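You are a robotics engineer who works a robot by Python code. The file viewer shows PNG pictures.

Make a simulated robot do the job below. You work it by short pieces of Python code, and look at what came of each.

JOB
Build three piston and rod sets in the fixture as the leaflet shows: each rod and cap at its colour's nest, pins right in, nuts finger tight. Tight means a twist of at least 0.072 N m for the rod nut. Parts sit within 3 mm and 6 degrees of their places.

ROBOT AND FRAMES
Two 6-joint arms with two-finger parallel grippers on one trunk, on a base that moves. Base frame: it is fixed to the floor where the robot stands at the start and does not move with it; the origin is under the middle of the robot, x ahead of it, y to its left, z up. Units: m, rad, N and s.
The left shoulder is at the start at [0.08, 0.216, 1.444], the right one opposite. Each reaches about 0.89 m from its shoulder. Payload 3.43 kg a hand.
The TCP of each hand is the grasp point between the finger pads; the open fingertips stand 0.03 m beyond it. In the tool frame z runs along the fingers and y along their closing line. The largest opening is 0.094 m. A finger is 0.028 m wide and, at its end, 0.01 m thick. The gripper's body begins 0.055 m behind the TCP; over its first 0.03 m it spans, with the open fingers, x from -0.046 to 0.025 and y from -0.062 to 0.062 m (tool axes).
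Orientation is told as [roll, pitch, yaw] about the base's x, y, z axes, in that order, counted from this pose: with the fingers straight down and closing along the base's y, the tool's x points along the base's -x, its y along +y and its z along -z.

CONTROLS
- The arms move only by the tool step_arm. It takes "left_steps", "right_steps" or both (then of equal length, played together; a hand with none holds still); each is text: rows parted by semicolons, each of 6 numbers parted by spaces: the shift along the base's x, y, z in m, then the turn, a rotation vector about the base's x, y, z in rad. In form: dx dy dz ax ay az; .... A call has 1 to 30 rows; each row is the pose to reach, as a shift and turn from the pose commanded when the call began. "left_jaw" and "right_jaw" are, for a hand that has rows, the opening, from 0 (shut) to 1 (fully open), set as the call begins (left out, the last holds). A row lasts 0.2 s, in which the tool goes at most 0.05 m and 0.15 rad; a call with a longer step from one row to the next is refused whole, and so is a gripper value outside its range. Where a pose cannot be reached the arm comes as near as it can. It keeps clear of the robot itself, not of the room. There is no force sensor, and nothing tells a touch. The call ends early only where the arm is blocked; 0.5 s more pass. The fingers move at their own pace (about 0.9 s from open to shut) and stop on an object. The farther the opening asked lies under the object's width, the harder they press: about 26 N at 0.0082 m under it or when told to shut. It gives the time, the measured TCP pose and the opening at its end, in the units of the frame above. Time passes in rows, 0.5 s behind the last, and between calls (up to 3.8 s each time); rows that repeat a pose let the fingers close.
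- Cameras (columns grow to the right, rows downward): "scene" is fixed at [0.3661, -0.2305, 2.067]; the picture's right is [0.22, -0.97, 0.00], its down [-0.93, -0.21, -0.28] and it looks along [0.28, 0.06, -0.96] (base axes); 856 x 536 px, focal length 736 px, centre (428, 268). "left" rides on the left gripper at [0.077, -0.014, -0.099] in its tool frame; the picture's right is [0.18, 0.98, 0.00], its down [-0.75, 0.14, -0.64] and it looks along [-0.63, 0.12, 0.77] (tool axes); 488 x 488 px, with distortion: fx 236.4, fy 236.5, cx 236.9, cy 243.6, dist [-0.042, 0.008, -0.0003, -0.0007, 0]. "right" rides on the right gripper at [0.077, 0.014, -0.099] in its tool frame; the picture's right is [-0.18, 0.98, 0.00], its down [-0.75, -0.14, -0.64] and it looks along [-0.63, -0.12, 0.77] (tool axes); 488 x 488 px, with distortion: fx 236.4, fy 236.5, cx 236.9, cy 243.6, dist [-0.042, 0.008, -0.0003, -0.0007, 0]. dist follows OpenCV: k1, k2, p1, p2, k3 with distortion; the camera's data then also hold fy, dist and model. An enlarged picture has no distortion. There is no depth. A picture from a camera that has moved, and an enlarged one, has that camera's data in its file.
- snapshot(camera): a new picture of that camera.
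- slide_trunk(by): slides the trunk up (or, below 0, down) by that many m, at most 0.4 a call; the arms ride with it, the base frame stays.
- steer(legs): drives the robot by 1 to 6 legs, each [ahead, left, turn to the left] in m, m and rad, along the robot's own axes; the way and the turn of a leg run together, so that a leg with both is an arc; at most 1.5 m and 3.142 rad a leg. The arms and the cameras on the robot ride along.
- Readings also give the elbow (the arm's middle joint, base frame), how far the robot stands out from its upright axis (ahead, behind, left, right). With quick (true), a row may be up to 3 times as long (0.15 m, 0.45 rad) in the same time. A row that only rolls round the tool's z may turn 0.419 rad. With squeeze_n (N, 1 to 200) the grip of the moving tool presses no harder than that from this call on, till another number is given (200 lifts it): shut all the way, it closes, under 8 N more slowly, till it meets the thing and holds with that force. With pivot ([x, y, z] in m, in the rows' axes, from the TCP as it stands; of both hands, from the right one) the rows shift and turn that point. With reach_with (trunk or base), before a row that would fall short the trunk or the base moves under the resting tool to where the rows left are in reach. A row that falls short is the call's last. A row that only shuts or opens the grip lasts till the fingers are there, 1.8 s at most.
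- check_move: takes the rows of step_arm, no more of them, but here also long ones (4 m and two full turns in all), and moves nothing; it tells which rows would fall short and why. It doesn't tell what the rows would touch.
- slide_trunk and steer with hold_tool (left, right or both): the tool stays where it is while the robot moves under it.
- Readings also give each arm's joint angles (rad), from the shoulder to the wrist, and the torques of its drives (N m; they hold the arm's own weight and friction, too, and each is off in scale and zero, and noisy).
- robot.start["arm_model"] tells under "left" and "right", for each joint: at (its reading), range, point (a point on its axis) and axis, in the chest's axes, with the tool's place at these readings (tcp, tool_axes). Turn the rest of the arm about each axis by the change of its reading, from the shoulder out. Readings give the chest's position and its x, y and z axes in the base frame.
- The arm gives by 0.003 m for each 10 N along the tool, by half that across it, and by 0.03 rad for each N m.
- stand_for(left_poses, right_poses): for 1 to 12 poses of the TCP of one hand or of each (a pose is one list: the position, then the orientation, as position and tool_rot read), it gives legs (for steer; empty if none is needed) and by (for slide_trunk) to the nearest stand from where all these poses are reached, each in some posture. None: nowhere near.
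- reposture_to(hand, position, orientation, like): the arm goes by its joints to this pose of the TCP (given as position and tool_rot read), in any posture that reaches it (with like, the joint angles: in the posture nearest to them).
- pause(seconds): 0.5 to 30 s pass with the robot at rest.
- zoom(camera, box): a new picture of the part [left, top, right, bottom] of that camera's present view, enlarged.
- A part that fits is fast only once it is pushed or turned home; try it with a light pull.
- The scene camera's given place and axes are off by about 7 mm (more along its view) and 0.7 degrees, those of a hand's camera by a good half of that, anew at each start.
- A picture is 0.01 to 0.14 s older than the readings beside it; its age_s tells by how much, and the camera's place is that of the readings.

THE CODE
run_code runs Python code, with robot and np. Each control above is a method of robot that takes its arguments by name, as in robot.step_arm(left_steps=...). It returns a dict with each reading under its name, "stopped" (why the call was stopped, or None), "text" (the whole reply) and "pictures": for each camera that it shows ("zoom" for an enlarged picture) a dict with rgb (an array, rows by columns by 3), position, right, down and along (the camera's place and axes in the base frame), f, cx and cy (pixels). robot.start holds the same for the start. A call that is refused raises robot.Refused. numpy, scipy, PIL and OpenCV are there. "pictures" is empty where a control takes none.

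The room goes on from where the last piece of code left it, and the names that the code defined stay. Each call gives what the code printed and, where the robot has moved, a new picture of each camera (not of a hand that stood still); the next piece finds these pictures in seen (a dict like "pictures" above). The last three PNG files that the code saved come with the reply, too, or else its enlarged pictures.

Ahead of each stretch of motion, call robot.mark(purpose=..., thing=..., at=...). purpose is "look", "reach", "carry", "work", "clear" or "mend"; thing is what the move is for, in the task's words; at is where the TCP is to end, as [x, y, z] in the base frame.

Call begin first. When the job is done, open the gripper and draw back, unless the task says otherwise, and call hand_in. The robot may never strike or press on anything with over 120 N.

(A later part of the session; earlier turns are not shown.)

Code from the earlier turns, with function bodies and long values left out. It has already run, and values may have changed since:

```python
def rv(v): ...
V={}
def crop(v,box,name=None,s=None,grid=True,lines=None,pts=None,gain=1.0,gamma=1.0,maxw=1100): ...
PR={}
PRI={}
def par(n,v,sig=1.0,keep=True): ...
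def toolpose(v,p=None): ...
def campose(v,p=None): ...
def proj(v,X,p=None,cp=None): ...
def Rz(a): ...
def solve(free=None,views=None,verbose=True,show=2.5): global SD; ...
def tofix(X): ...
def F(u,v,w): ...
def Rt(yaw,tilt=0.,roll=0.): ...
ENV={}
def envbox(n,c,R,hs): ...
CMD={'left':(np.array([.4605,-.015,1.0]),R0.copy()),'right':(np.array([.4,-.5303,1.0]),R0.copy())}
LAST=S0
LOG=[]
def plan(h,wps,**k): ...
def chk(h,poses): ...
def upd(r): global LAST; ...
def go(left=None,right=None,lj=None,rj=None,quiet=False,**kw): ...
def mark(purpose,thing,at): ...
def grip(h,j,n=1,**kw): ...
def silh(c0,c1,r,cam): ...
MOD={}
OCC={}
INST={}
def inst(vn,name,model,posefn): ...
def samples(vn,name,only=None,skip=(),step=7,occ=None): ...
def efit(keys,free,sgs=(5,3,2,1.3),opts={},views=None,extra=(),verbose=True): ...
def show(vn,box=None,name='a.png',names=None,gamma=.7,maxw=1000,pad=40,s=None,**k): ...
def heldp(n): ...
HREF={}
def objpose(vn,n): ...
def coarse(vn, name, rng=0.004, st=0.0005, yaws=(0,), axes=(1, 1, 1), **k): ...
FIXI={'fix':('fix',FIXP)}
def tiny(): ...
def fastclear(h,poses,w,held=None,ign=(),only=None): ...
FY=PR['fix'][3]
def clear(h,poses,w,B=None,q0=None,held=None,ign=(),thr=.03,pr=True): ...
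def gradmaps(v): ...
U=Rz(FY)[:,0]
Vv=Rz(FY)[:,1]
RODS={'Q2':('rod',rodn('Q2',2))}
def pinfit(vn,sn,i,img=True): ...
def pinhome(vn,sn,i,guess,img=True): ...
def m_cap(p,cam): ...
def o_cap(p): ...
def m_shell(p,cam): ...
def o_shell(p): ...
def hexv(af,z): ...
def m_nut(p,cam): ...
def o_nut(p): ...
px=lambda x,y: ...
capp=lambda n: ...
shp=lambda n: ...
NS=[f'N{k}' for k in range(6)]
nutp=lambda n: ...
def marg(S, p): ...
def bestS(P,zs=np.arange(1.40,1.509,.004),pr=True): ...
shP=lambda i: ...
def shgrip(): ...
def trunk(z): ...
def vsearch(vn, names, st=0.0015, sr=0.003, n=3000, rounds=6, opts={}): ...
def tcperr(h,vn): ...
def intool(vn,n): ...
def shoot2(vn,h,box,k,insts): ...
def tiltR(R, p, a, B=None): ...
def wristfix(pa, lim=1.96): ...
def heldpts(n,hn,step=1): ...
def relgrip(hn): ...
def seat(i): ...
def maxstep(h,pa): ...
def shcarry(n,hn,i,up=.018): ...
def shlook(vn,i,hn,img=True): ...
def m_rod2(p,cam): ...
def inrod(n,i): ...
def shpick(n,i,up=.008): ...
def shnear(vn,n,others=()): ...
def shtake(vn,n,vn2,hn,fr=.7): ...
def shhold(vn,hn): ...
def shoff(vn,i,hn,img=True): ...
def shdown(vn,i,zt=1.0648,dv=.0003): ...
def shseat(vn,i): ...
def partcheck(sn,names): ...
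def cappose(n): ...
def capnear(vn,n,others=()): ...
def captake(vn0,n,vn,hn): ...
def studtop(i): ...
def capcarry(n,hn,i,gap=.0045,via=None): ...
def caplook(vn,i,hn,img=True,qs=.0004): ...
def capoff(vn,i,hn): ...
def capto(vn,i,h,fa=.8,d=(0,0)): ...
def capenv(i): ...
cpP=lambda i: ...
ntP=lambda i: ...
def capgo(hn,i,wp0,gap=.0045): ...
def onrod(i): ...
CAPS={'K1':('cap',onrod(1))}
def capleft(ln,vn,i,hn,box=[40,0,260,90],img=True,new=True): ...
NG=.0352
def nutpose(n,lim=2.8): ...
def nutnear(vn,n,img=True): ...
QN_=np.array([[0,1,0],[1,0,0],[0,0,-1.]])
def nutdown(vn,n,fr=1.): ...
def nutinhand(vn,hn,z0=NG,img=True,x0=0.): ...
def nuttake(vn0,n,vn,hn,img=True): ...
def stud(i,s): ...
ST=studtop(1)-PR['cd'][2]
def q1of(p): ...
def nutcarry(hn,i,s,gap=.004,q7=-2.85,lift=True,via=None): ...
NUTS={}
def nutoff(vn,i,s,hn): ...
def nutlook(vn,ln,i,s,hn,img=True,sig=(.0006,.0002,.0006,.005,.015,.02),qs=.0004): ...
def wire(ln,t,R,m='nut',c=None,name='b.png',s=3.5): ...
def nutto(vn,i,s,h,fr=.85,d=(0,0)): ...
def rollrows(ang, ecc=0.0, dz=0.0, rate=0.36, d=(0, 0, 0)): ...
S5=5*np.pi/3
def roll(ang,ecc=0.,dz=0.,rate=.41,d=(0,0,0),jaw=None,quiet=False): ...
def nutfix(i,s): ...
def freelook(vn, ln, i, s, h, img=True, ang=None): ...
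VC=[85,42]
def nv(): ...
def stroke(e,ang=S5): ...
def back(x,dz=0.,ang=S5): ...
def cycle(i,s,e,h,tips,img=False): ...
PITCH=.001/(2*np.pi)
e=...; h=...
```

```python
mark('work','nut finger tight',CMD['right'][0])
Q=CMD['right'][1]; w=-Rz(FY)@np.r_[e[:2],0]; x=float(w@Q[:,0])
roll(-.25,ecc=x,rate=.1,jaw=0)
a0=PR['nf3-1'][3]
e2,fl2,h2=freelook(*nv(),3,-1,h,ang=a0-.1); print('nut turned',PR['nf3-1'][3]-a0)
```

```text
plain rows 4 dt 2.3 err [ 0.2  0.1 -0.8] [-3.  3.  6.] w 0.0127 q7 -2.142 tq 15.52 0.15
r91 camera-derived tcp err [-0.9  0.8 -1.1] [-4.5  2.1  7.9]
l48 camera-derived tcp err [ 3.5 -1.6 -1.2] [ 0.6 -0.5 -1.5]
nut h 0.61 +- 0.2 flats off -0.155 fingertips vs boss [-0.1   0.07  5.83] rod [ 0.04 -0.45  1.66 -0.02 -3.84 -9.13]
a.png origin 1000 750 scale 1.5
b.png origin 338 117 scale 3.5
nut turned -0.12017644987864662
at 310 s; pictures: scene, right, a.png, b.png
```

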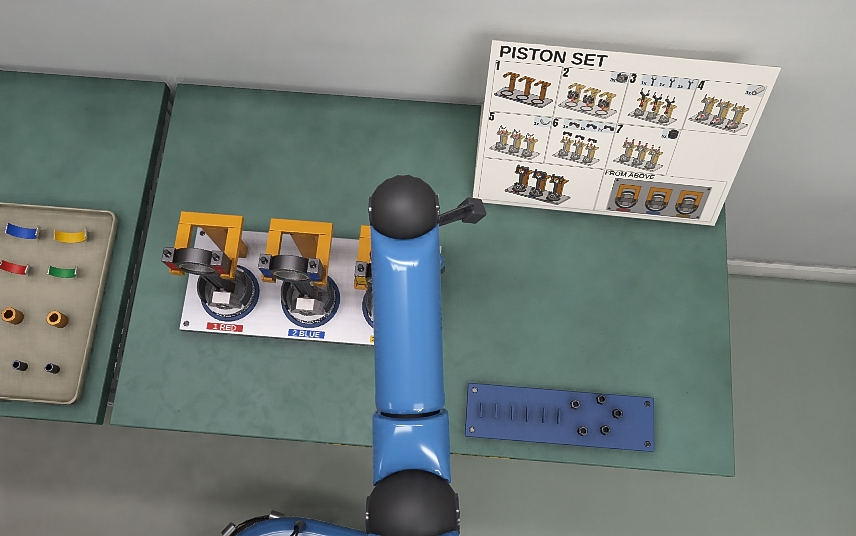

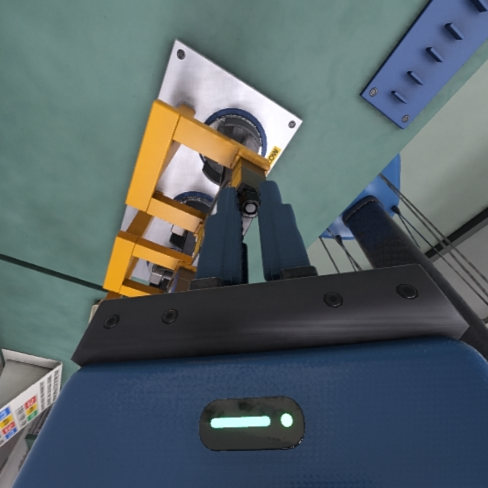

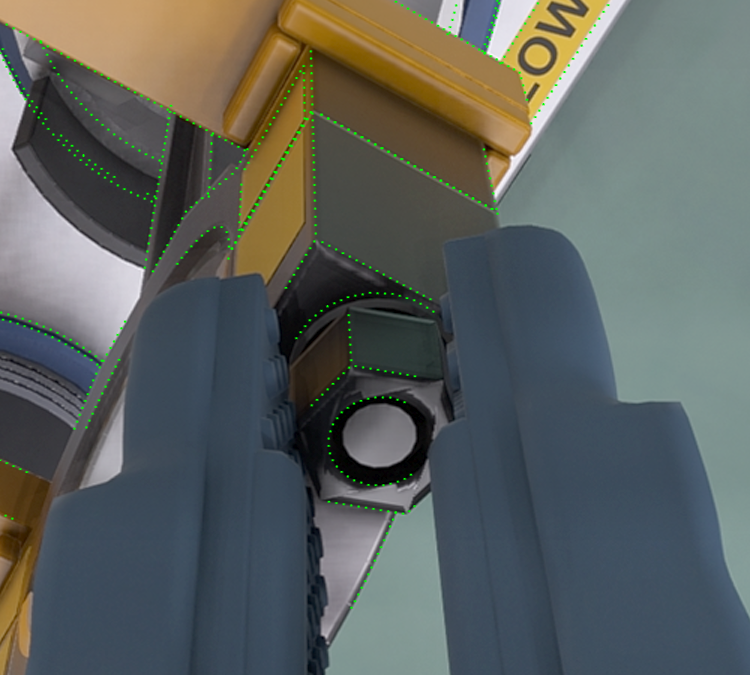

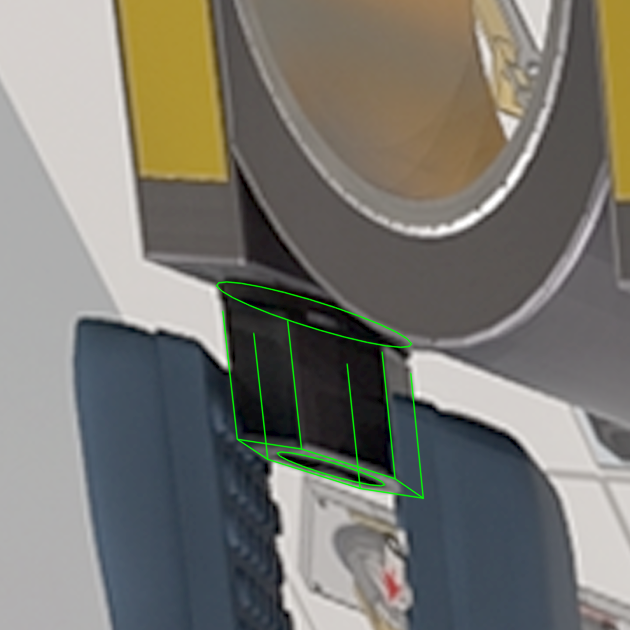

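```python
T=[]
for k in range(2):
    r=robot.pause(seconds=.5); upd(r); T.append((r['right_joint torques'][6],r['right_width'],r['right_joint angles'][6]))
print(T)
print([ (x['right_joint torques'][6]) for x in LOG[-60:] if 'right_joint torques' in x])
a0=PR['nf3-1'][3]; e2,fl2,h2=freelook(*nv(),3,-1,h,ang=a0,img=False); print('nut turned',PR['nf3-1'][3]-a0)
ln=f'l{VC[1]}'; u=proj(ln,stud(3,-1)); crop(ln,[u[0]-70,u[1]-50,u[0]+70,u[1]+70],'a.png',s=7,gamma=.45)
```

```text
[(0.1, 0.0127, -2.14), (0.08, 0.0127, -2.14)]
[0.0, 0.04, 0.05, 0.0, 0.04, 0.01, 0.0, 0.0, 0.01, 0.0, 0.02, 0.01, 0.03, 0.04, 0.0, 0.04, -0.01, 0.05, 0.01, -0.04, 0.03, -0.01, 0.05, 0.03, -0.01, -0.03, -0.01, 0.01, 0.03, 0.01, 0.03, 0.0, 0.03, 0.0, 0.0, 0.02, 0.06, 0.03, 0.05, 0.04, 0.0, 0.05, 0.02, 0.02, 0.01, 0.02, 0.04, 0.03, 0.02, 0.02, 0.03, 0.0, 0.04, 0.05, 0.02, 0.17, 0.03, 0.15, 0.1, 0.08]
r92 camera-derived tcp err [-0.9  0.8 -1. ] [-5.   2.   6.2]
l49 camera-derived tcp err [ 4.6 -2.4 -0.7] [1.4 1.6 2.7]
nut h 0.63 +- 0.2 flats off -0.155 fingertips vs boss [-0.12  0.09  5.81] rod [ 0.04 -0.42  1.7  -0.03 -3.59 -8.88]
nut turned -0.0020789663939426717
a.png origin 358 155 scale 7
at 311 s; pictures: scene, t.png, a.png
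```

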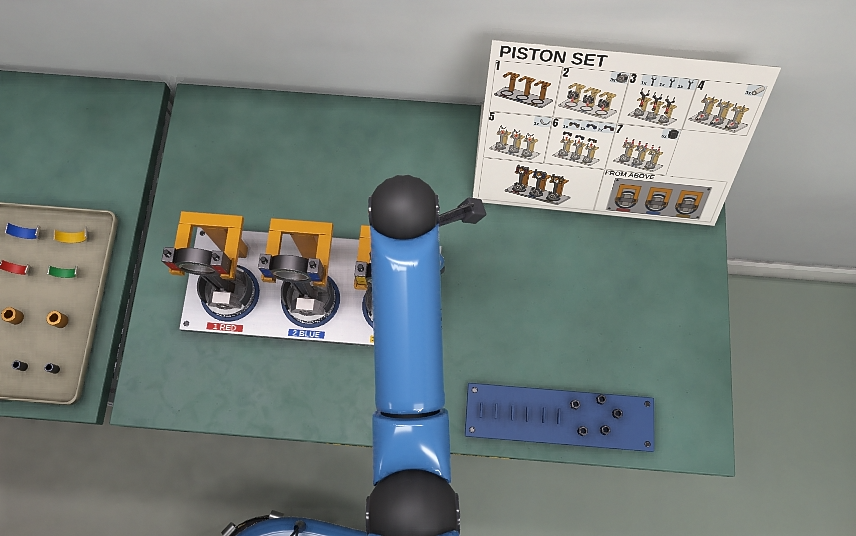

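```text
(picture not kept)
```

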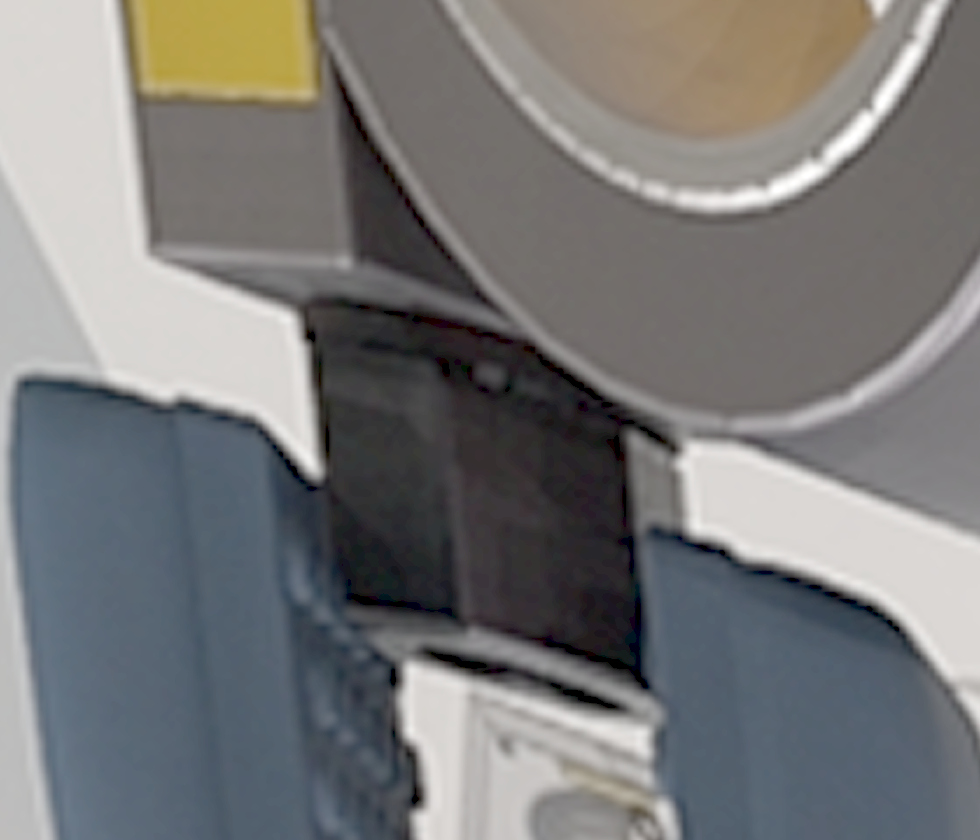

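```python
mark('work','nut finger tight',CMD['right'][0]); a0=PR['nf3-1'][3]
roll(-.25,ecc=x,rate=.25)
e2,fl2,h2=freelook(*nv(),3,-1,h,ang=a0-.06); print('nut turned',PR['nf3-1'][3]-a0)
```

```text
plain rows 2 dt 0.8 err [-1.   0.8 -1. ] [-4.  4.  9.] w 0.0141 q7 -1.894 tq 15.85 0.14
r93 camera-derived tcp err [-0.9  1.3 -0.3] [-2.7  1.6  9.7]
l50 camera-derived tcp err [ 4.1 -1.4 -0.4] [1.  0.1 0.5]
nut h 0.77 +- 0.18 flats off -0.391 fingertips vs boss [-0.66  1.11  6.17] rod [ 0.17 -0.46  1.73 -0.08 -3.79 -8.91]
a.png origin 1000 750 scale 1.5
b.png origin 336 117 scale 3.5
nut turned -0.009746626683316162
at 312 s; pictures: scene, right, a.png, b.png
```

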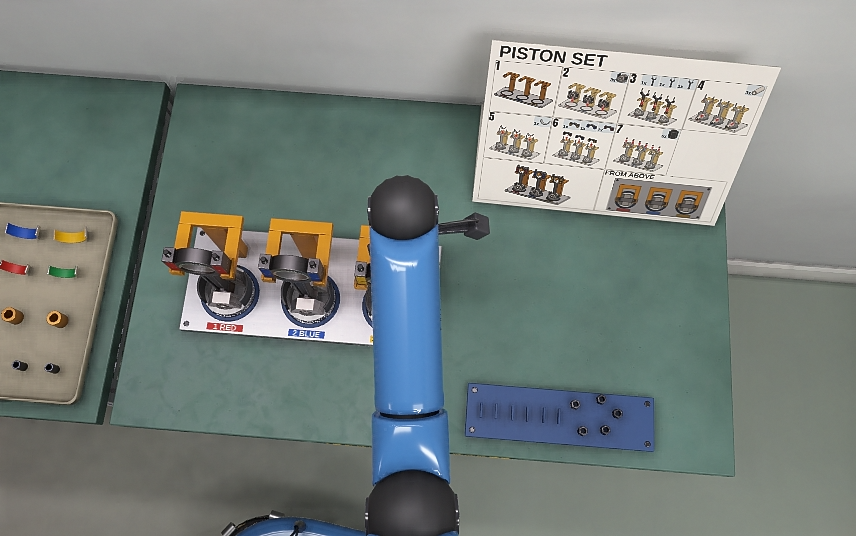

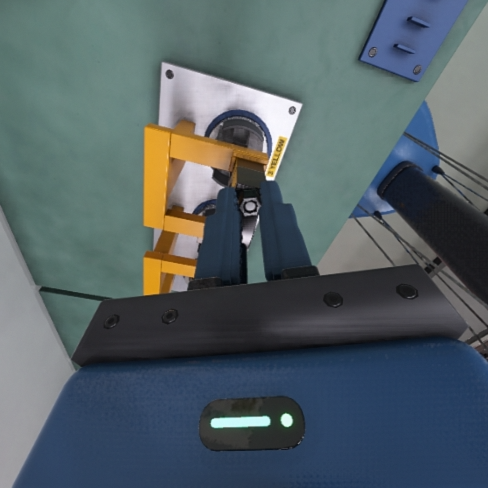

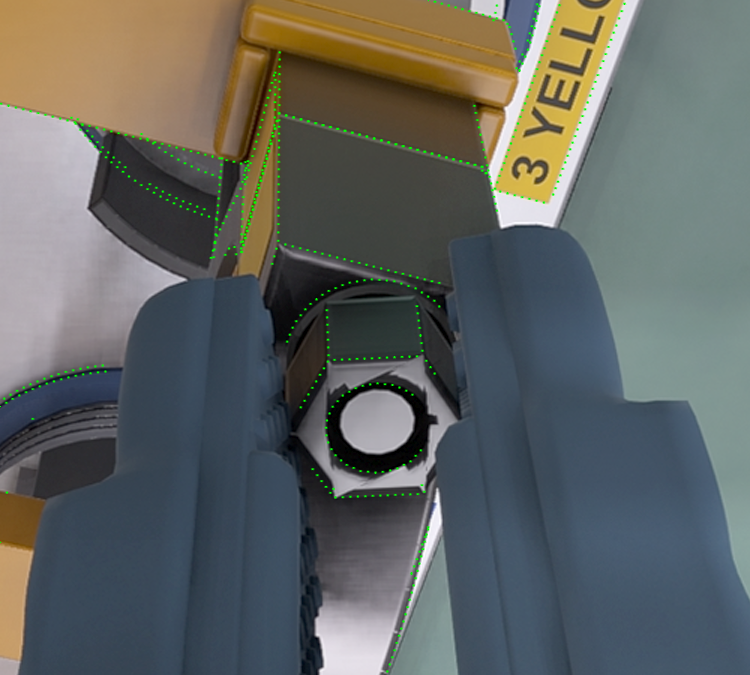

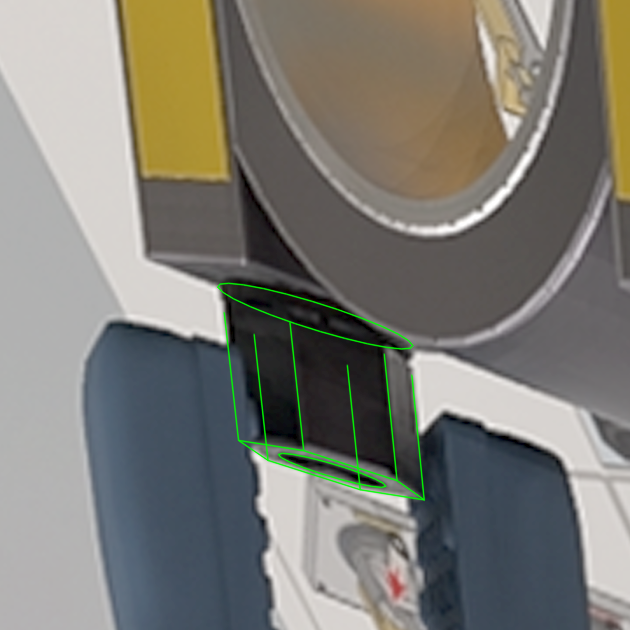

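```python
def nutenv(i,s): envbox(f'NF{i}{s}',stud(i,s)+[0,0,.006],Rz(FY),[.0075,.0075,.0062])
def nutreach(n,i,jaw=.245):
    pg,Rg,yg=nutpose(n); p0,Q=CMD['right']; y0=np.arctan2(-Q[1,0],-Q[0,0]); q70=LAST['right_joint angles'][6]; y0+=2*np.pi*np.round((-q70-q1of(p0)-y0)/(2*np.pi)); Rm=lambda f:Rt(y0+f*(yg-y0),0)
    v=tofix(p0)[1]; wp=[(p0+[0,0,.017],Q,.06),(p0+[0,0,.019]-.035*U-.025*Vv,Rm(.1),.16),(F(-.07,min(v-.1,-.24),.2),Rm(.55),.22),(pg+[0,.012,.06],Rg,.22),(pg+[0,0,.025],Rg,.14),(pg+[0,0,.008],Rg,.06)]
    if v>-.05: wp.insert(2,(F(-.07,v-.09,.245),Rm(.3),.22))
    pa,env=wristfix(plan('right',wp,smooth=.4)); print(env.max().round(2),maxstep('right',pa),len(pa)); clear('right',pa[2:],.023,thr=.015); chk('right',pa+[(pg,Rg)]); return pa,pg
nutenv(3,-1)
mark('clear','nut on the yellow rod',CMD['right'][0]); grip('right',.245)
pa,pg=nutreach('N4',3); tiny()
```

```text
right t 313.0 stop None pos [0.6431, -0.1404, 1.1195] err mm [-0.2 -0.3  1.3] rot mrad [-4.  2. -1.] w 0.0229 chest [-0.0014, -0.071, 1.5073]
N4 yaw 2.278 q7 -2.7 clear of other nuts 0.4
N4 yaw 1.231 q7 -1.65 clear of other nuts 3.7
N4 yaw 0.184 q7 -0.6 clear of other nuts -1.6
Traceback (most recent call last):
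  File "code197", line 9, in <module>
    pa,pg=nutreach('N4',3); tiny()
          ~~~~~~~~^^^^^^^^
  File "code197", line 3, in nutreach
    pg,Rg,yg=nutpose(n); p0,Q=CMD['right']; y0=np.arctan2(-Q[1,0],-Q[0,0]); q70=LAST['right_joint angles'][6]; y0+=2*np.pi*np.round((-q70-q1of(p0)-y0)/(2*np.pi)); Rm=lambda f:Rt(y0+f*(yg-y0),0)
    ^^^^^^^^
TypeError: cannot unpack non-iterable NoneType object
at 313 s; pictures: scene, right
```

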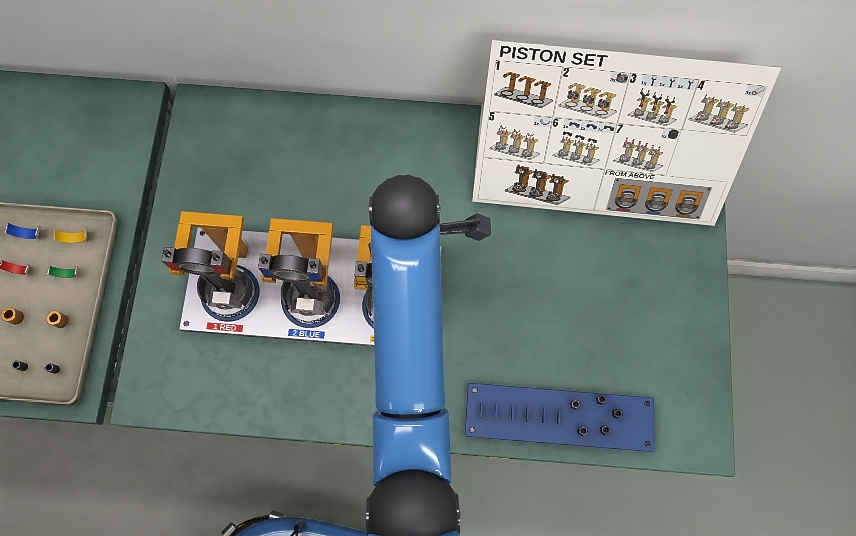

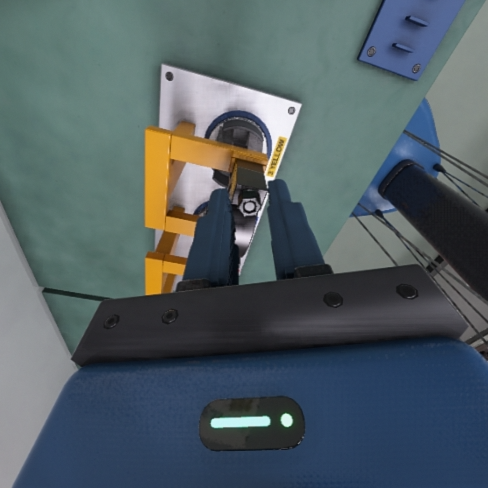

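```python
def nutclr(n,y,w=.023):
    d=9
    for m in NS:
        if m in ENV and m!=n:
            a=np.abs(np.r_[PR[m][:2]-PR[n][:2],0]@Rt(y,0))[:2]; q=np.array([a[0]-.014,max(w/2-a[1],a[1]-w/2-.010)]); d=min(d,np.linalg.norm(np.maximum(q,0))-.0075)
    return d
def nutyaws(n,lim=2.85):
    t,R=nutp(n)(PR,None); q1=q1of(t); c=[PR[n][2]+np.pi/6+k*np.pi/3 for k in range(-1,5)]; return [y for y in c if y+q1<lim][::-1][:3]
for n in NS:
    if n in ENV: print(n,[(round(y,2),round(nutclr(n,y)*1000,1)) for y in nutyaws(n)])
def nutpose(n):
    p=nutp(n)(PR,None)[0]+[0,0,NG]
    for y in nutyaws(n):
        if nutclr(n,y)>.0045: print(n,'yaw',round(y,2),'clear',round(nutclr(n,y)*1000,1)); return p,Rt(y,0),y
tiny()
```

```text
N0 [(np.float64(2.5), np.float64(9.5)), (np.float64(1.45), np.float64(9.2)), (np.float64(0.4), np.float64(13.7))]
N1 [(np.float64(2.25), np.float64(11.2)), (np.float64(1.2), np.float64(7.2)), (np.float64(0.15), np.float64(6.5))]
N2 [(np.float64(2.46), np.float64(3.4)), (np.float64(1.42), np.float64(9.2)), (np.float64(0.37), np.float64(3.9))]
N3 [(np.float64(2.31), np.float64(9.5)), (np.float64(1.26), np.float64(3.7)), (np.float64(0.22), np.float64(4.2))]
N4 [(np.float64(2.28), np.float64(1.8)), (np.float64(1.23), np.float64(3.9)), (np.float64(0.18), np.float64(0.5))]
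at 313 s; pictures: t.png
```

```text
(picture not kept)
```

```python
pa,pg=nutreach('N3',3)
if fastclear('right',pa[3:-2],.023)>.005:
    mark('reach','nut',pg); go(right=pa); nutnear(nv()[0],'N3')
    ln=f'l{VC[1]}'; shoot2(ln,'left',[40,0,260,90],6,dict(FIXI,**RODS,**CAPS,**NUTS)); crop(ln,[350,100,750,330],'b.png',s=2.8,gamma=.5)
```

```text
N3 yaw 2.31 clear 9.5
0.07 (np.float64(0.043), 0.036) 16
right ik err 0.0 q end [ 0.41  0.38  1.09  0.   -1.48 -2.73] max dq 0.11 lim margin [1.45 1.49 1.06 2.86 0.05 0.28]
   finger-N3 2@13, finger-N4 7@13, finger-N1 8@13, finger-NF3-1 12@0, finger-N2 13@13, finger-Q3t-1 13@0, finger-tray 14@13
every row is in reach
right t 317.2 stop None pos [0.518, -0.4794, 0.9121] err mm [ 0.   0.9 -0.2] rot mrad [-6.  0.  3.] w 0.0229 chest [-0.0016, -0.0714, 1.5064]
r94 camera-derived tcp err [ 0.9  1.7 -0. ] [-5.2 -0.1  3.4]
('r94', 'N0') 90 med 0.63; ('r94', 'N1') 48 med 0.6; ('r94', 'N2') 127 med 0.73; ('r94', 'N3') 119 med 0.8; ('r94', 'N4') 132 med 0.75; 
true tcp err [1.2 2.5 0.7] [-4.4 -0.2  1.3]
2.03 nut in tool [ 0.77  2.56 43.89] flat angle 0.004
a.png origin 700 500 scale 0.85
l51 camera-derived tcp err [ 3.  -1.9 -1.1] [ 1.1 -1.4  1.5]
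b.png origin 350 100 scale 2.8
at 317 s; pictures: scene, right, a.png, b.png
```

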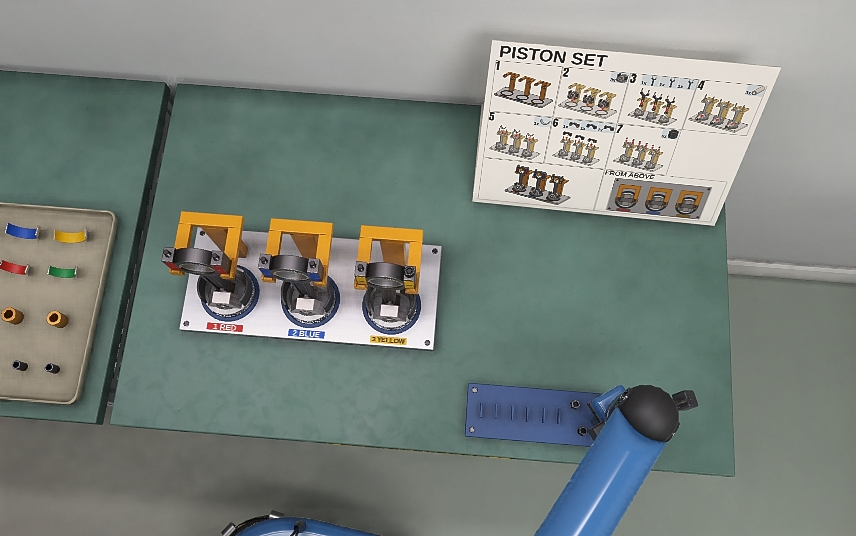

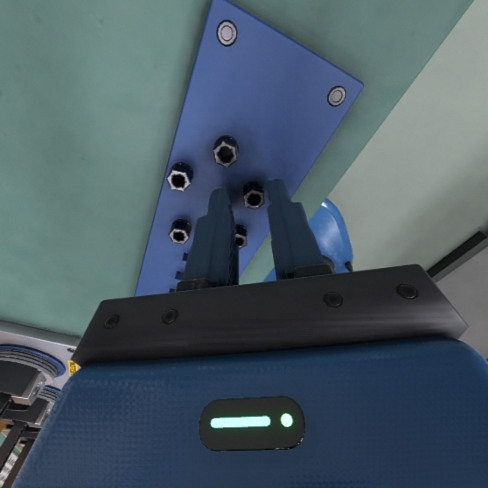

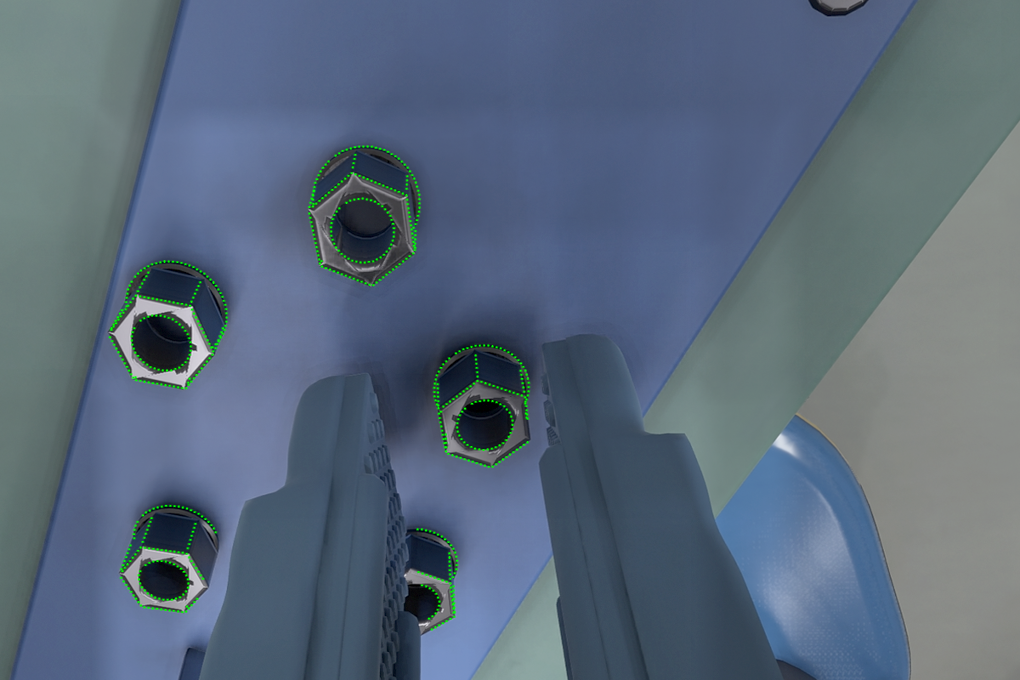

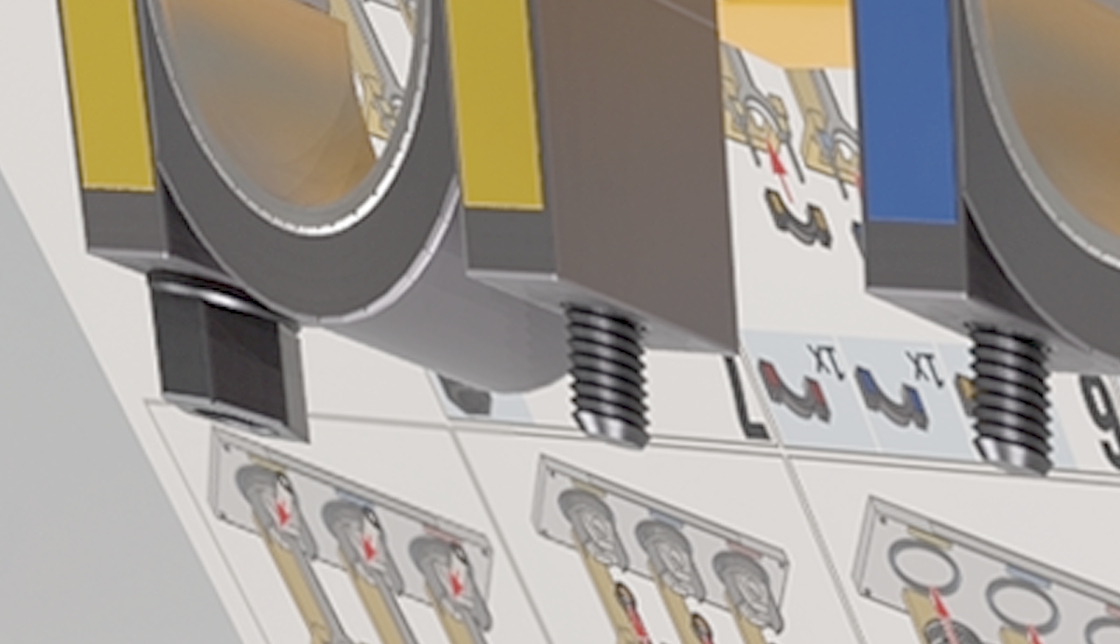

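```python
vn=f'r{VC[0]}'; nutdown(vn,'N3',fr=.9); nuttake(vn,'N3',nv()[0],'hn3')
pa=nutcarry('hn3',3,1,q7=-2.9,via=[F(-.065,-.24,.2)])
```

```text
right t 318.1 stop None pos [0.5177, -0.4828, 0.905] err mm [ 1.  -0.4  1.4] rot mrad [-6.  0.  3.] w 0.0229 chest [-0.0015, -0.0713, 1.5064]
right t 318.9 stop None pos [0.5178, -0.4828, 0.9045] err mm [ 1.1 -0.4  0.9] rot mrad [-6.  0.  3.] w 0.0122 chest [-0.0015, -0.0713, 1.5064]
r95 camera-derived tcp err [-0.3  1.  -1.5] [-2.9 -0.9  2.8]
z0 0.03628194692367781
hold [ -0.26  -0.09  35.63  -0.31 -33.21  -3.36] [ 0.32  0.09  0.56  4.74  9.65 15.92]
a.png origin 1300 950 scale 2
[0.   0.   0.   0.   0.   0.   0.   0.01 0.02 0.03 0.05 0.06 0.05 0.04 0.03 0.01 0.  ] (np.float64(0.044), 0.105) q6max 1.957
right ik err 0.0 q end [-0.37  0.79  1.08  0.   -1.87 -2.9 ] max dq 0.1 lim margin [1.45 1.38 1.05 2.86 0.05 0.1 ]
   held-Q3t1 4@16, held-tray 5@0, finger-N4 7@0, finger-N1 9@0, finger-Q3t1 9@16, held-K3 10@16, finger-tray 11@0, held-table 12@0, finger-K3 16@16, finger-table 18@0, finger-NF3-1 18@12, held-N4 19@0, finger-N2 19@0, held-N1 19@1
every row is in reach
at 319 s; pictures: scene, right, a.png
```

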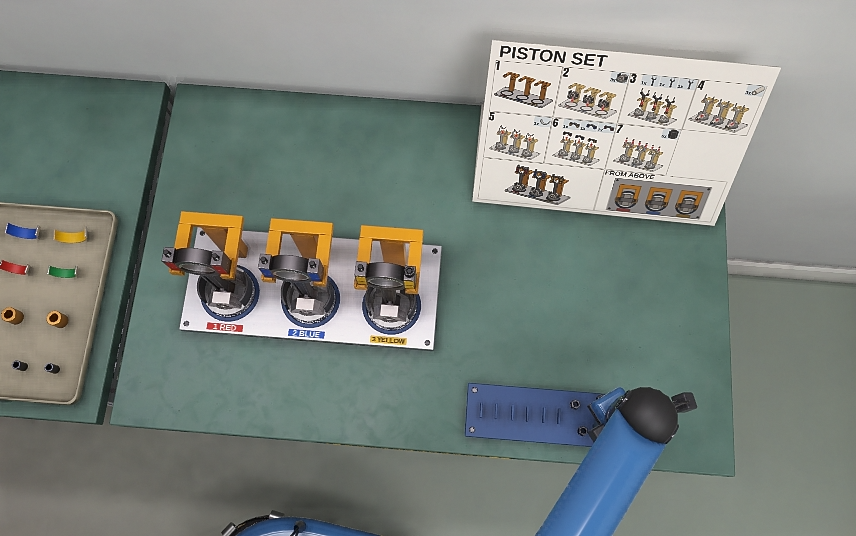

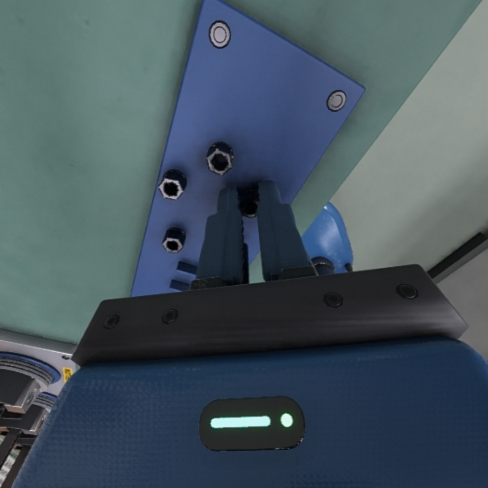

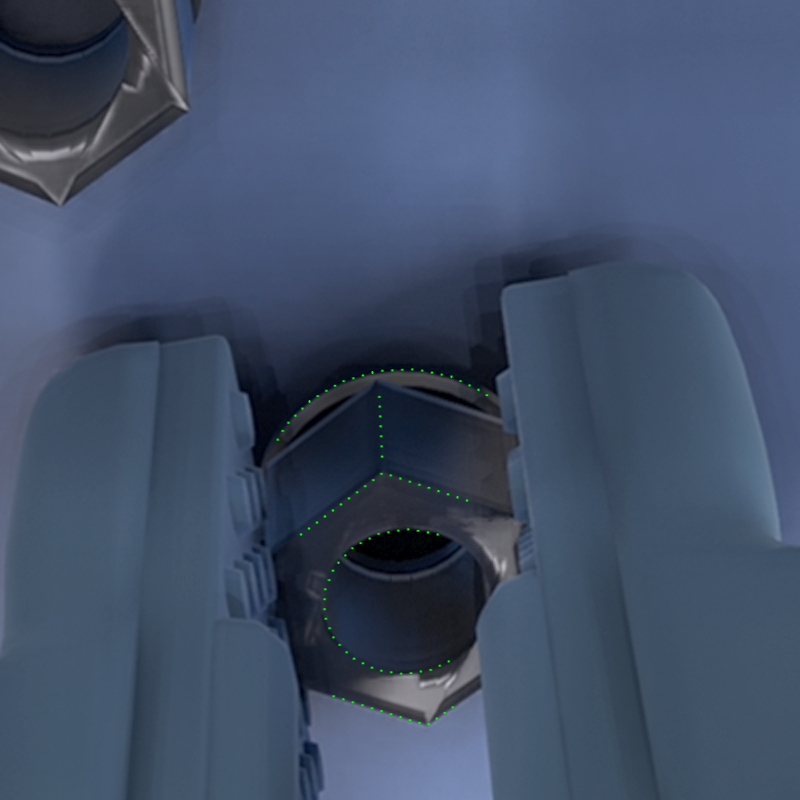

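```python
def nutinhand(vn,hn,z0=NG,img=True,x0=0.):
    HREF[hn]=QN_; par(hn,[x0,0,z0,0,0,0],[.0015,.0002,.0005,.003,.004,.02],keep=False); inst(vn,'held','nut',heldp(hn))
    b=coarse(vn,'held',rng=.0016,st=.0002,axes=(1,1,0),skip=('base',)); PR[hn][:3]+=b[1]@toolpose(vn)[1]
    efit([(vn,'held')],[hn],sgs=(2.5,1.8,1.3),verbose=False,opts={'held':dict(skip=('base',))}); print('hold',(PR[hn]*1000).round(2),(SD[hn]*1000).round(2))
    if img: show(vn,[1300,950,1700,1350],'a.png',s=1.5)
nutinhand(f'r{VC[0]}','hn3',.0357,img=False)
NSIG=(.0005,.0002,.0004,.003,.005,.02)
pa=nutcarry('hn3',3,1,q7=-2.9,via=[F(-.065,-.24,.2)])
mark('carry','nut to the yellow rod',pa[-1][0]); go(right=pa)
vn,ln=nv(); d=nutlook(vn,ln,3,1,'hn3',img=False,sig=NSIG); wire(ln,*objpose(vn,'held'),s=3.5)
```

```text
hold [ 0.27 -0.08 35.57 -0.21 -0.49 -3.63] [ 0.28  0.09  0.47  2.95  3.97 14.65]
[0.   0.   0.   0.   0.   0.   0.   0.01 0.02 0.03 0.05 0.06 0.05 0.04 0.03 0.01 0.  ] (np.float64(0.044), 0.104) q6max 1.958
right ik err 0.0 q end [-0.37  0.79  1.09  0.   -1.88 -2.9 ] max dq 0.1 lim margin [1.45 1.38 1.05 2.86 0.05 0.1 ]
   held-Q3t1 4@16, held-tray 5@0, finger-N4 7@0, finger-N1 9@0, finger-Q3t1 9@16, held-K3 10@16, finger-tray 11@0, held-table 12@0, finger-K3 16@16, finger-table 18@0, held-N4 18@0, finger-NF3-1 18@12, finger-N2 19@0, held-N1 20@1
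every row is in reach
right t 322.8 stop None pos [0.6355, -0.0725, 1.1313] err mm [ 1.4  0.1 -0.5] rot mrad [ 0. -1.  5.] w 0.0122 chest [-0.0016, -0.0713, 1.5064]
r96 camera-derived tcp err [ 0.6  0.9 -1.1] [-0.9 -3.5  6.2]
l53 camera-derived tcp err [ 3.  -1.8 -1.2] [ 1.1 -1.4  1.5]
('r96', 'Q3') 345 med 0.65; ('r96', 'K3') 314 med 0.65; ('r96', 'fix') 1675 med 0.47; ('r96', 'held') 58 med 0.38; ('l53', 'K3') 256 med 0.47; ('l53', 'K1') 365 med 0.61; ('l53', 'nut') 2 med 1.27; ('l53', 'Q3') 138 med 0.66; 
true tcp err [ 0.   0.3 -1.2] [-1.2 -5.1  2.5]
nut vs seat [ 0.41 -0.4  14.22] axis [-4.  2.] tcp axis vs stud [ 0.07 -0.44 19.69] rod [ -0.01   0.16   1.55  -0.08  -4.26 -12.15] hold [ 0.32 -0.06 35.47 -0.1  -1.1  -5.88]
b.png origin 480 181 scale 3.5
at 323 s; pictures: scene, right, t.png, b.png
```

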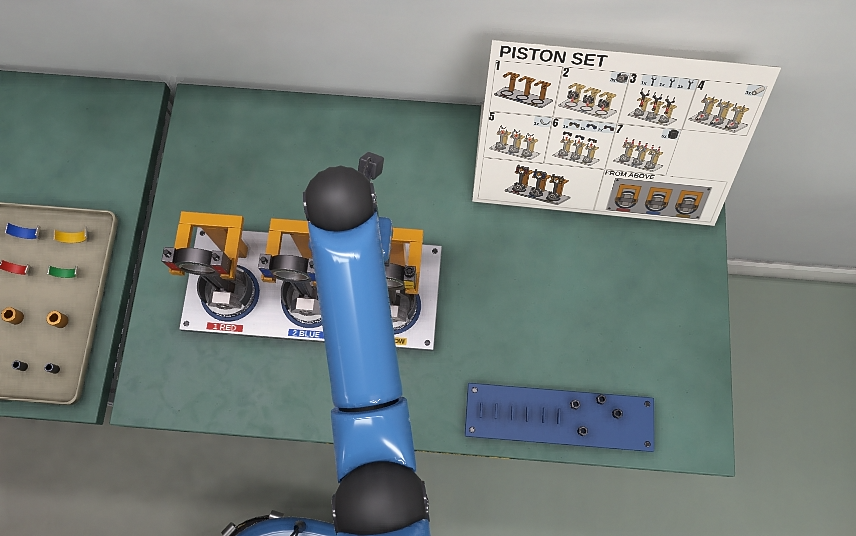

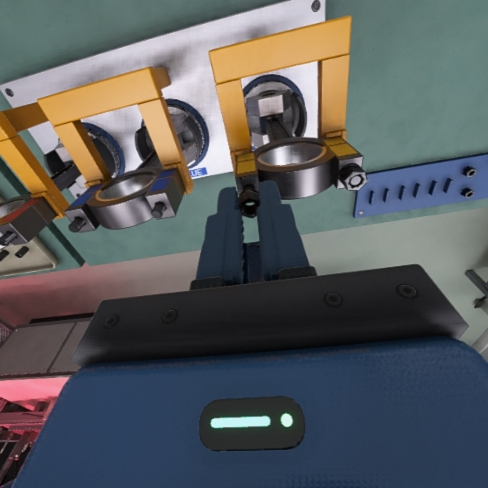

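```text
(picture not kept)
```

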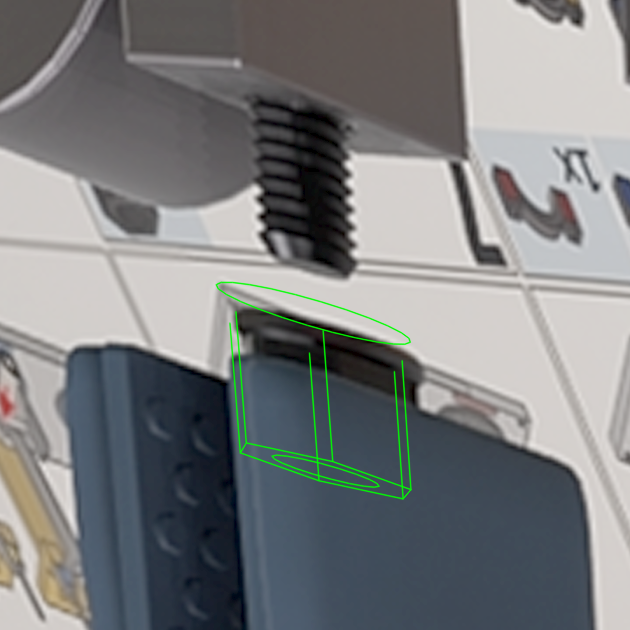

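```python
def m_nutb(p,cam):
    af,H,rf,hf,rh=p['nd']; a0=np.arctan2(cam[1],cam[0]); a=a0+np.linspace(-1.35,1.35,19); C={'base':np.c_[(rf-.0001)*np.cos(a),(rf-.0001)*np.sin(a),0*a-.0001]}
    for k,x in enumerate(silh([0,0,-.0002],[0,0,.0024],rf-.0002,cam)): C[f'side{k}']=x
    return C
MOD['nutb']=m_nutb; OCC['nutb']=lambda p:[]
NOOCC=[(np.zeros(3),np.eye(3),[],0)]
def nutdepth(vn,ln,hn):
    INST[ln]['nut']=('nutb',lambda p,v:heldp(hn)(p,V[vn])); v=V[ln]; gradmaps(v); tt,RR=toolpose(vn); o=campose(V[vn])[0]; x0=PR[hn].copy()
    ray_=((tt+RR@(x0[:3]-[0,0,.0114]))-o)@RR; ray_/=ray_[2]; sc=[]
    for dz in np.arange(-.0035,.0026,.0001):
        PR[hn]=x0+np.r_[ray_*dz,0,0,0]; s=samples(ln,'nut',step=2,occ=NOOCC,only=('base',)); nn=s['t'][:,::-1]*[1,-1]; u=s['u'].astype(int)
        gx=v['gx'][u[:,1],u[:,0]].astype(float); gy=v['gy'][u[:,1],u[:,0]].astype(float); sg=np.sign(nn[:,1].mean())
        sc.append((np.mean(-(gx*nn[:,0]+gy*nn[:,1])*sg),dz))      # bright above, dark nut below
    b=max(sc); PR[hn]=x0+np.r_[ray_*b[1],0,0,0]; PR[hn][1]=x0[1]; PRI[hn]=(PR[hn].copy(),np.array([.0005,.0001,.00015,.003,.005,.02])); print('depth shift',round(b[1]*1000,1),'score',round(b[0],1))
    efit([(vn,'held')],[hn],sgs=(1.8,1.3),verbose=False,opts={'held':dict(skip=('base',))})
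def wire2(ln,vn,name='b.png',s=3.5):
    t,R=objpose(vn,'held'); o=campose(V[ln])[0]; L=[(proj(ln,x@R.T+t),(0,255,0)) for x in MOD['nutb'](PR,(o-t)@R).values()]; tt,RR=toolpose(vn); w=V[vn]['w']/2
    for q in(1,-1): L.append((proj(ln,np.array([[-.0135,q*w,.03],[.0135,q*w,.03],[.0135,q*w,.01],[-.0135,q*w,.01],[-.0135,q*w,.03]])@RR.T+tt),(255,0,0)))
    u=proj(ln,t); crop(ln,[u[0]-90,u[1]-90,u[0]+90,u[1]+90],name,s=s,lines=L,gamma=.6)
nutdepth(vn,ln,'hn3'); d=nutoff(vn,3,1,'hn3'); wire2(ln,vn,s=4.5)
```

```text
depth shift -1.4 score 31.8
nut vs seat [ 1.17 -0.43 15.64] axis [-3.  2.] tcp axis vs stud [ 0.07 -0.44 19.69] rod [ -0.01   0.16   1.55  -0.08  -4.26 -12.15] hold [ 1.08 -0.04 34.06  0.07 -1.56 -2.53]
b.png origin 482 187 scale 4.5
at 323 s; pictures: b.png
```

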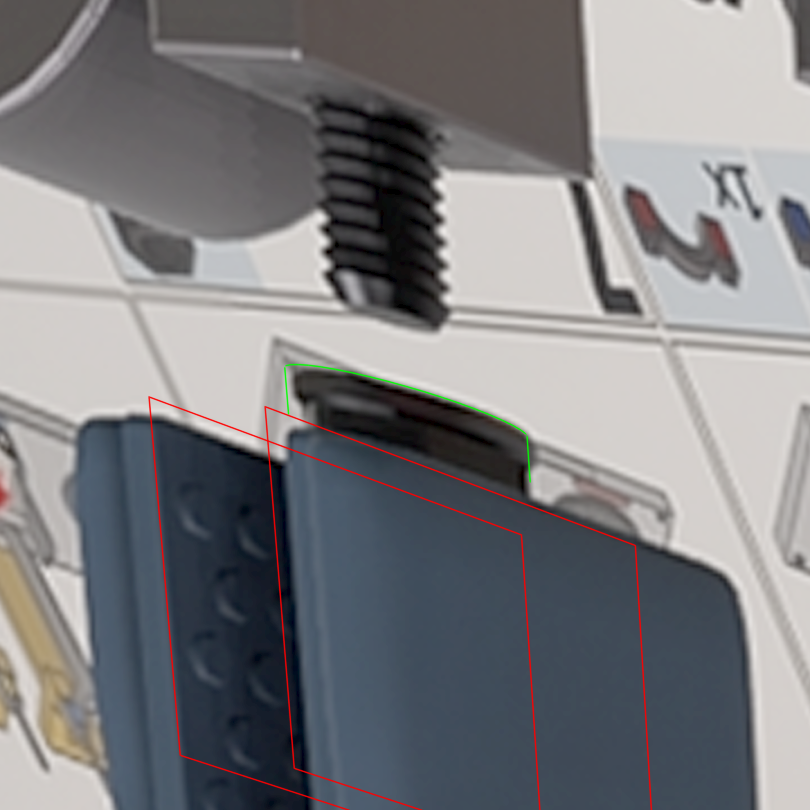

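```python
def nutset(vn,i,s,hn,fr=.9,d=(0,0)):
    g=nutto(vn,i,s,.0036,fr=fr,d=d); p,Q=CMD['right']; h0=(objpose(vn,'held')[0]-stud(i,s))[2]; mark('work','nut onto the stud',g[0])
    go(right=plan('right',[(np.r_[g[0][:2],p[2]-max(h0-ST-.0016,.0005)],Q,.009),(*g,.014)],smooth=.2))
    vn,ln=nv(); r=nutlook(vn,ln,i,s,hn,img=False,sig=(.0003,.0001,.00015,.003,.005,.02)); wire2(ln,vn); print(LAST['right_joint torques']); return r
d=nutset(vn,3,1,'hn3',d=(-.0002,0))
```

```text
move [ -1.23   0.39 -12.04]
right t 324.3 stop None pos [0.6325, -0.0711, 1.1199] err mm [-0.3  1.3  0.1] rot mrad [-2. -3.  5.] w 0.0122 chest [-0.0021, -0.0717, 1.5064]
r97 camera-derived tcp err [0.1 2.3 2.1] [-0.7 -1.9  4.1]
l54 camera-derived tcp err [ 2.7 -2.3 -0.9] [ 1.4 -1.7  1.3]
('r97', 'Q3') 360 med 0.7; ('r97', 'K3') 316 med 0.74; ('r97', 'fix') 1677 med 0.45; ('r97', 'held') 58 med 0.17; ('l54', 'K3') 242 med 0.44; ('l54', 'K1') 363 med 0.54; ('l54', 'Q3') 123 med 0.72; 
true tcp err [-0.6  0.3  0.8] [-2.6 -4.7  2.3]
nut vs seat [-0.03 -0.21  5.7 ] axis [-2.  3.] tcp axis vs stud [-1.14 -0.22  9.75] rod [-0.41  0.31  1.45 -0.08 -5.09 -4.02] hold [ 1.1  -0.04 34.06  0.05 -1.95 -2.  ]
b.png origin 477 145 scale 3.5
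[0.25, 13.28, 0.09, 7.47, 0.25, 0.02, -0.02]
at 324 s; pictures: scene, right, t.png, b.png
```

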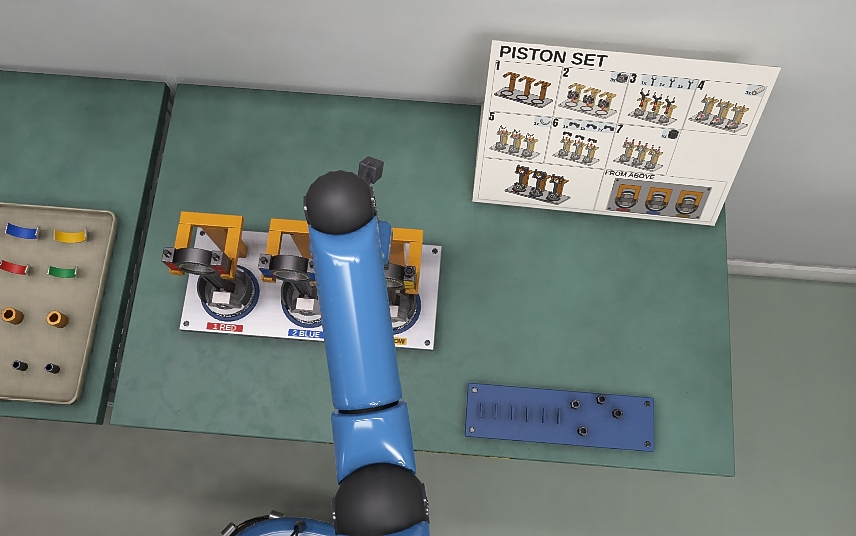

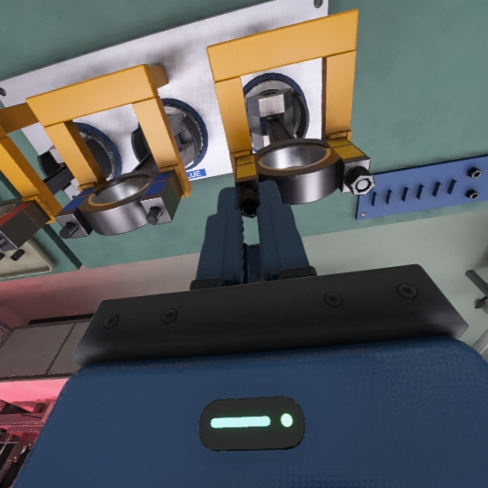

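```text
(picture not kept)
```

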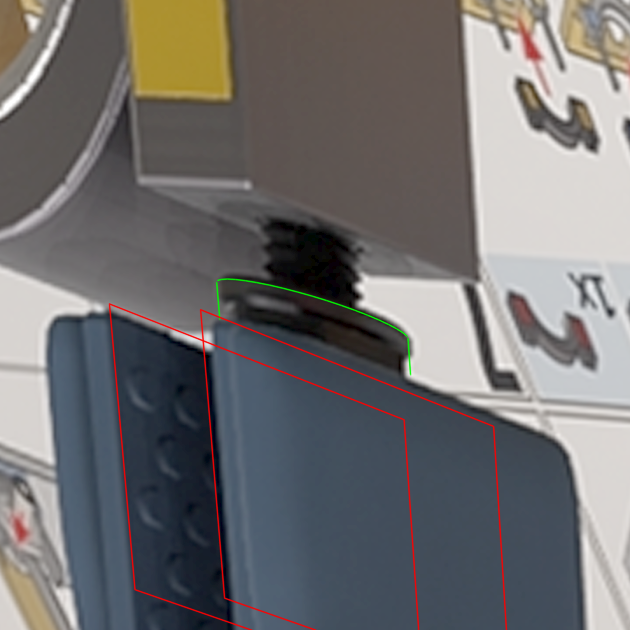

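```python
def first(i,s,hn,h0):
    x=PR[hn][0]; ang=2.9-LAST['right_joint angles'][6]; mark('work','nut',CMD['right'][0]); roll(-ang,ecc=x,dz=-.0004)
    tips=.0036+PR[hn][2]-.03-.0004; back(x,dz=float(np.clip(.0083-tips,-.0012,.0015))); return freelook(*nv(),i,s,h0-PITCH*ang,img=False)
def rundown(i,s,st,tipsl=(.0074,.0068,.0064,.006)):
    e,fl,h=st
    for k,tips in enumerate(tipsl):
        if abs(fl)>.12 or np.hypot(*e[:2])>.0019 or h<.0014 or e[2]<.005 or e[2]<h+.002: print('halt'); return e,fl,h
        r=cycle(i,s,e,h,tips,img=k==len(tipsl)-1)
        if r is None: return None
        e,fl,h=r
    return e,fl,h
st=first(3,1,'hn3',.0058)
if st[2]<.0053: st=rundown(3,1,st)
```

```text
plain rows 16 dt 3.7 err [0.1 1.7 0.7] [ 1. -4. -1.] w 0.0122 q7 2.904 tq 14.86 0.01
plain rows 14 dt 4.0 err [-0.7  0.1 -0.2] [-5.  2.  4.] w 0.0203 q7 -2.335 tq 14.72 0.02
r98 camera-derived tcp err [0.  1.4 0.5] [-3.8 -0.1  4.2]
l55 camera-derived tcp err [ 3.2 -1.7 -1.2] [ 1.1 -1.2  1.5]
nut h 4.68 +- 0.17 flats off 0.003 fingertips vs boss [ 0.02 -0.29  9.24] rod [-0.21  0.37  1.32 -0.02 -4.7  -4.65]
plain rows 14 dt 3.6 err [1.4 0.9 0.3] [-0. -1.  4.] w 0.0121 q7 2.902 tq 16.38 0.03
plain rows 14 dt 3.9 err [ 0.6  1.7 -1.3] [-7. -0.  8.] w 0.02 q7 -2.337 tq 15.1 0.04
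r99 camera-derived tcp err [ 1.6  1.8 -0.4] [-6.  -2.1  8.8]
l56 camera-derived tcp err [ 3.1 -1.7 -1.2] [ 1.  -1.3  1.4]
nut h 3.81 +- 0.18 flats off 0.012 fingertips vs boss [0.03 0.44 7.1 ] rod [-0.06  0.45  1.28 -0.05 -4.55 -9.87]
plain rows 14 dt 3.9 err [ 0.7  0.7 -0.6] [-4. -5. -1.] w 0.012 q7 2.906 tq 14.59 0.03
plain rows 14 dt 3.9 err [ 0.5  0.4 -1.1] [-5.  1.  7.] w 0.0203 q7 -2.34 tq 15.25 0.01
r100 camera-derived tcp err [ 0.4  1.3 -2.4] [-5.3  0.7  9.9]
l57 camera-derived tcp err [ 3.2 -1.7 -1.2] [ 1.1 -1.2  1.5]
nut h 3.0 +- 0.17 flats off 0.018 fingertips vs boss [-0.11 -0.42  7.1 ] rod [ 0.05  0.48  1.24 -0.04 -4.75 -8.03]
plain rows 14 dt 3.7 err [ 0.3  0.5 -1. ] [-1. -4.  4.] w 0.0123 q7 2.902 tq 13.85 0.0
plain rows 14 dt 4.0 err [0.  1.6 0.8] [-3. -1.  9.] w 0.02 q7 -2.339 tq 14.6 0.02
r101 camera-derived tcp err [1.3 1.6 0. ] [-3.4 -0.4  9.1]
l58 camera-derived tcp err [ 3.2 -1.7 -1.3] [ 1.  -1.1  1.5]
nut h 2.06 +- 0.17 flats off 0.023 fingertips vs boss [0.51 0.51 7.11] rod [-0.06  0.42  1.22 -0.11 -4.29 -6.34]
plain rows 14 dt 3.9 err [0.4 0.6 0.3] [-1. -4.  4.] w 0.0121 q7 2.897 tq 13.93 -0.01
plain rows 14 dt 3.9 err [ 1.1  1.4 -0.6] [-2. -1. 10.] w 0.0201 q7 -2.342 tq 14.6 0.02
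r102 camera-derived tcp err [ 1.6  1.6 -1.4] [-1.3 -0.2 10.9]
l59 camera-derived tcp err [ 3.1 -1.7 -1.2] [ 1.1 -1.2  1.5]
nut h 1.3 +- 0.19 flats off 0.013 fingertips vs boss [-0.1  -0.48  5.35] rod [ 0.02  0.49  1.2  -0.12 -4.26 -4.4 ]
a.png origin 1000 750 scale 1.5
b.png origin 475 127 scale 3.5
at 363 s; pictures: scene, right, t.png, a.png, b.png
```

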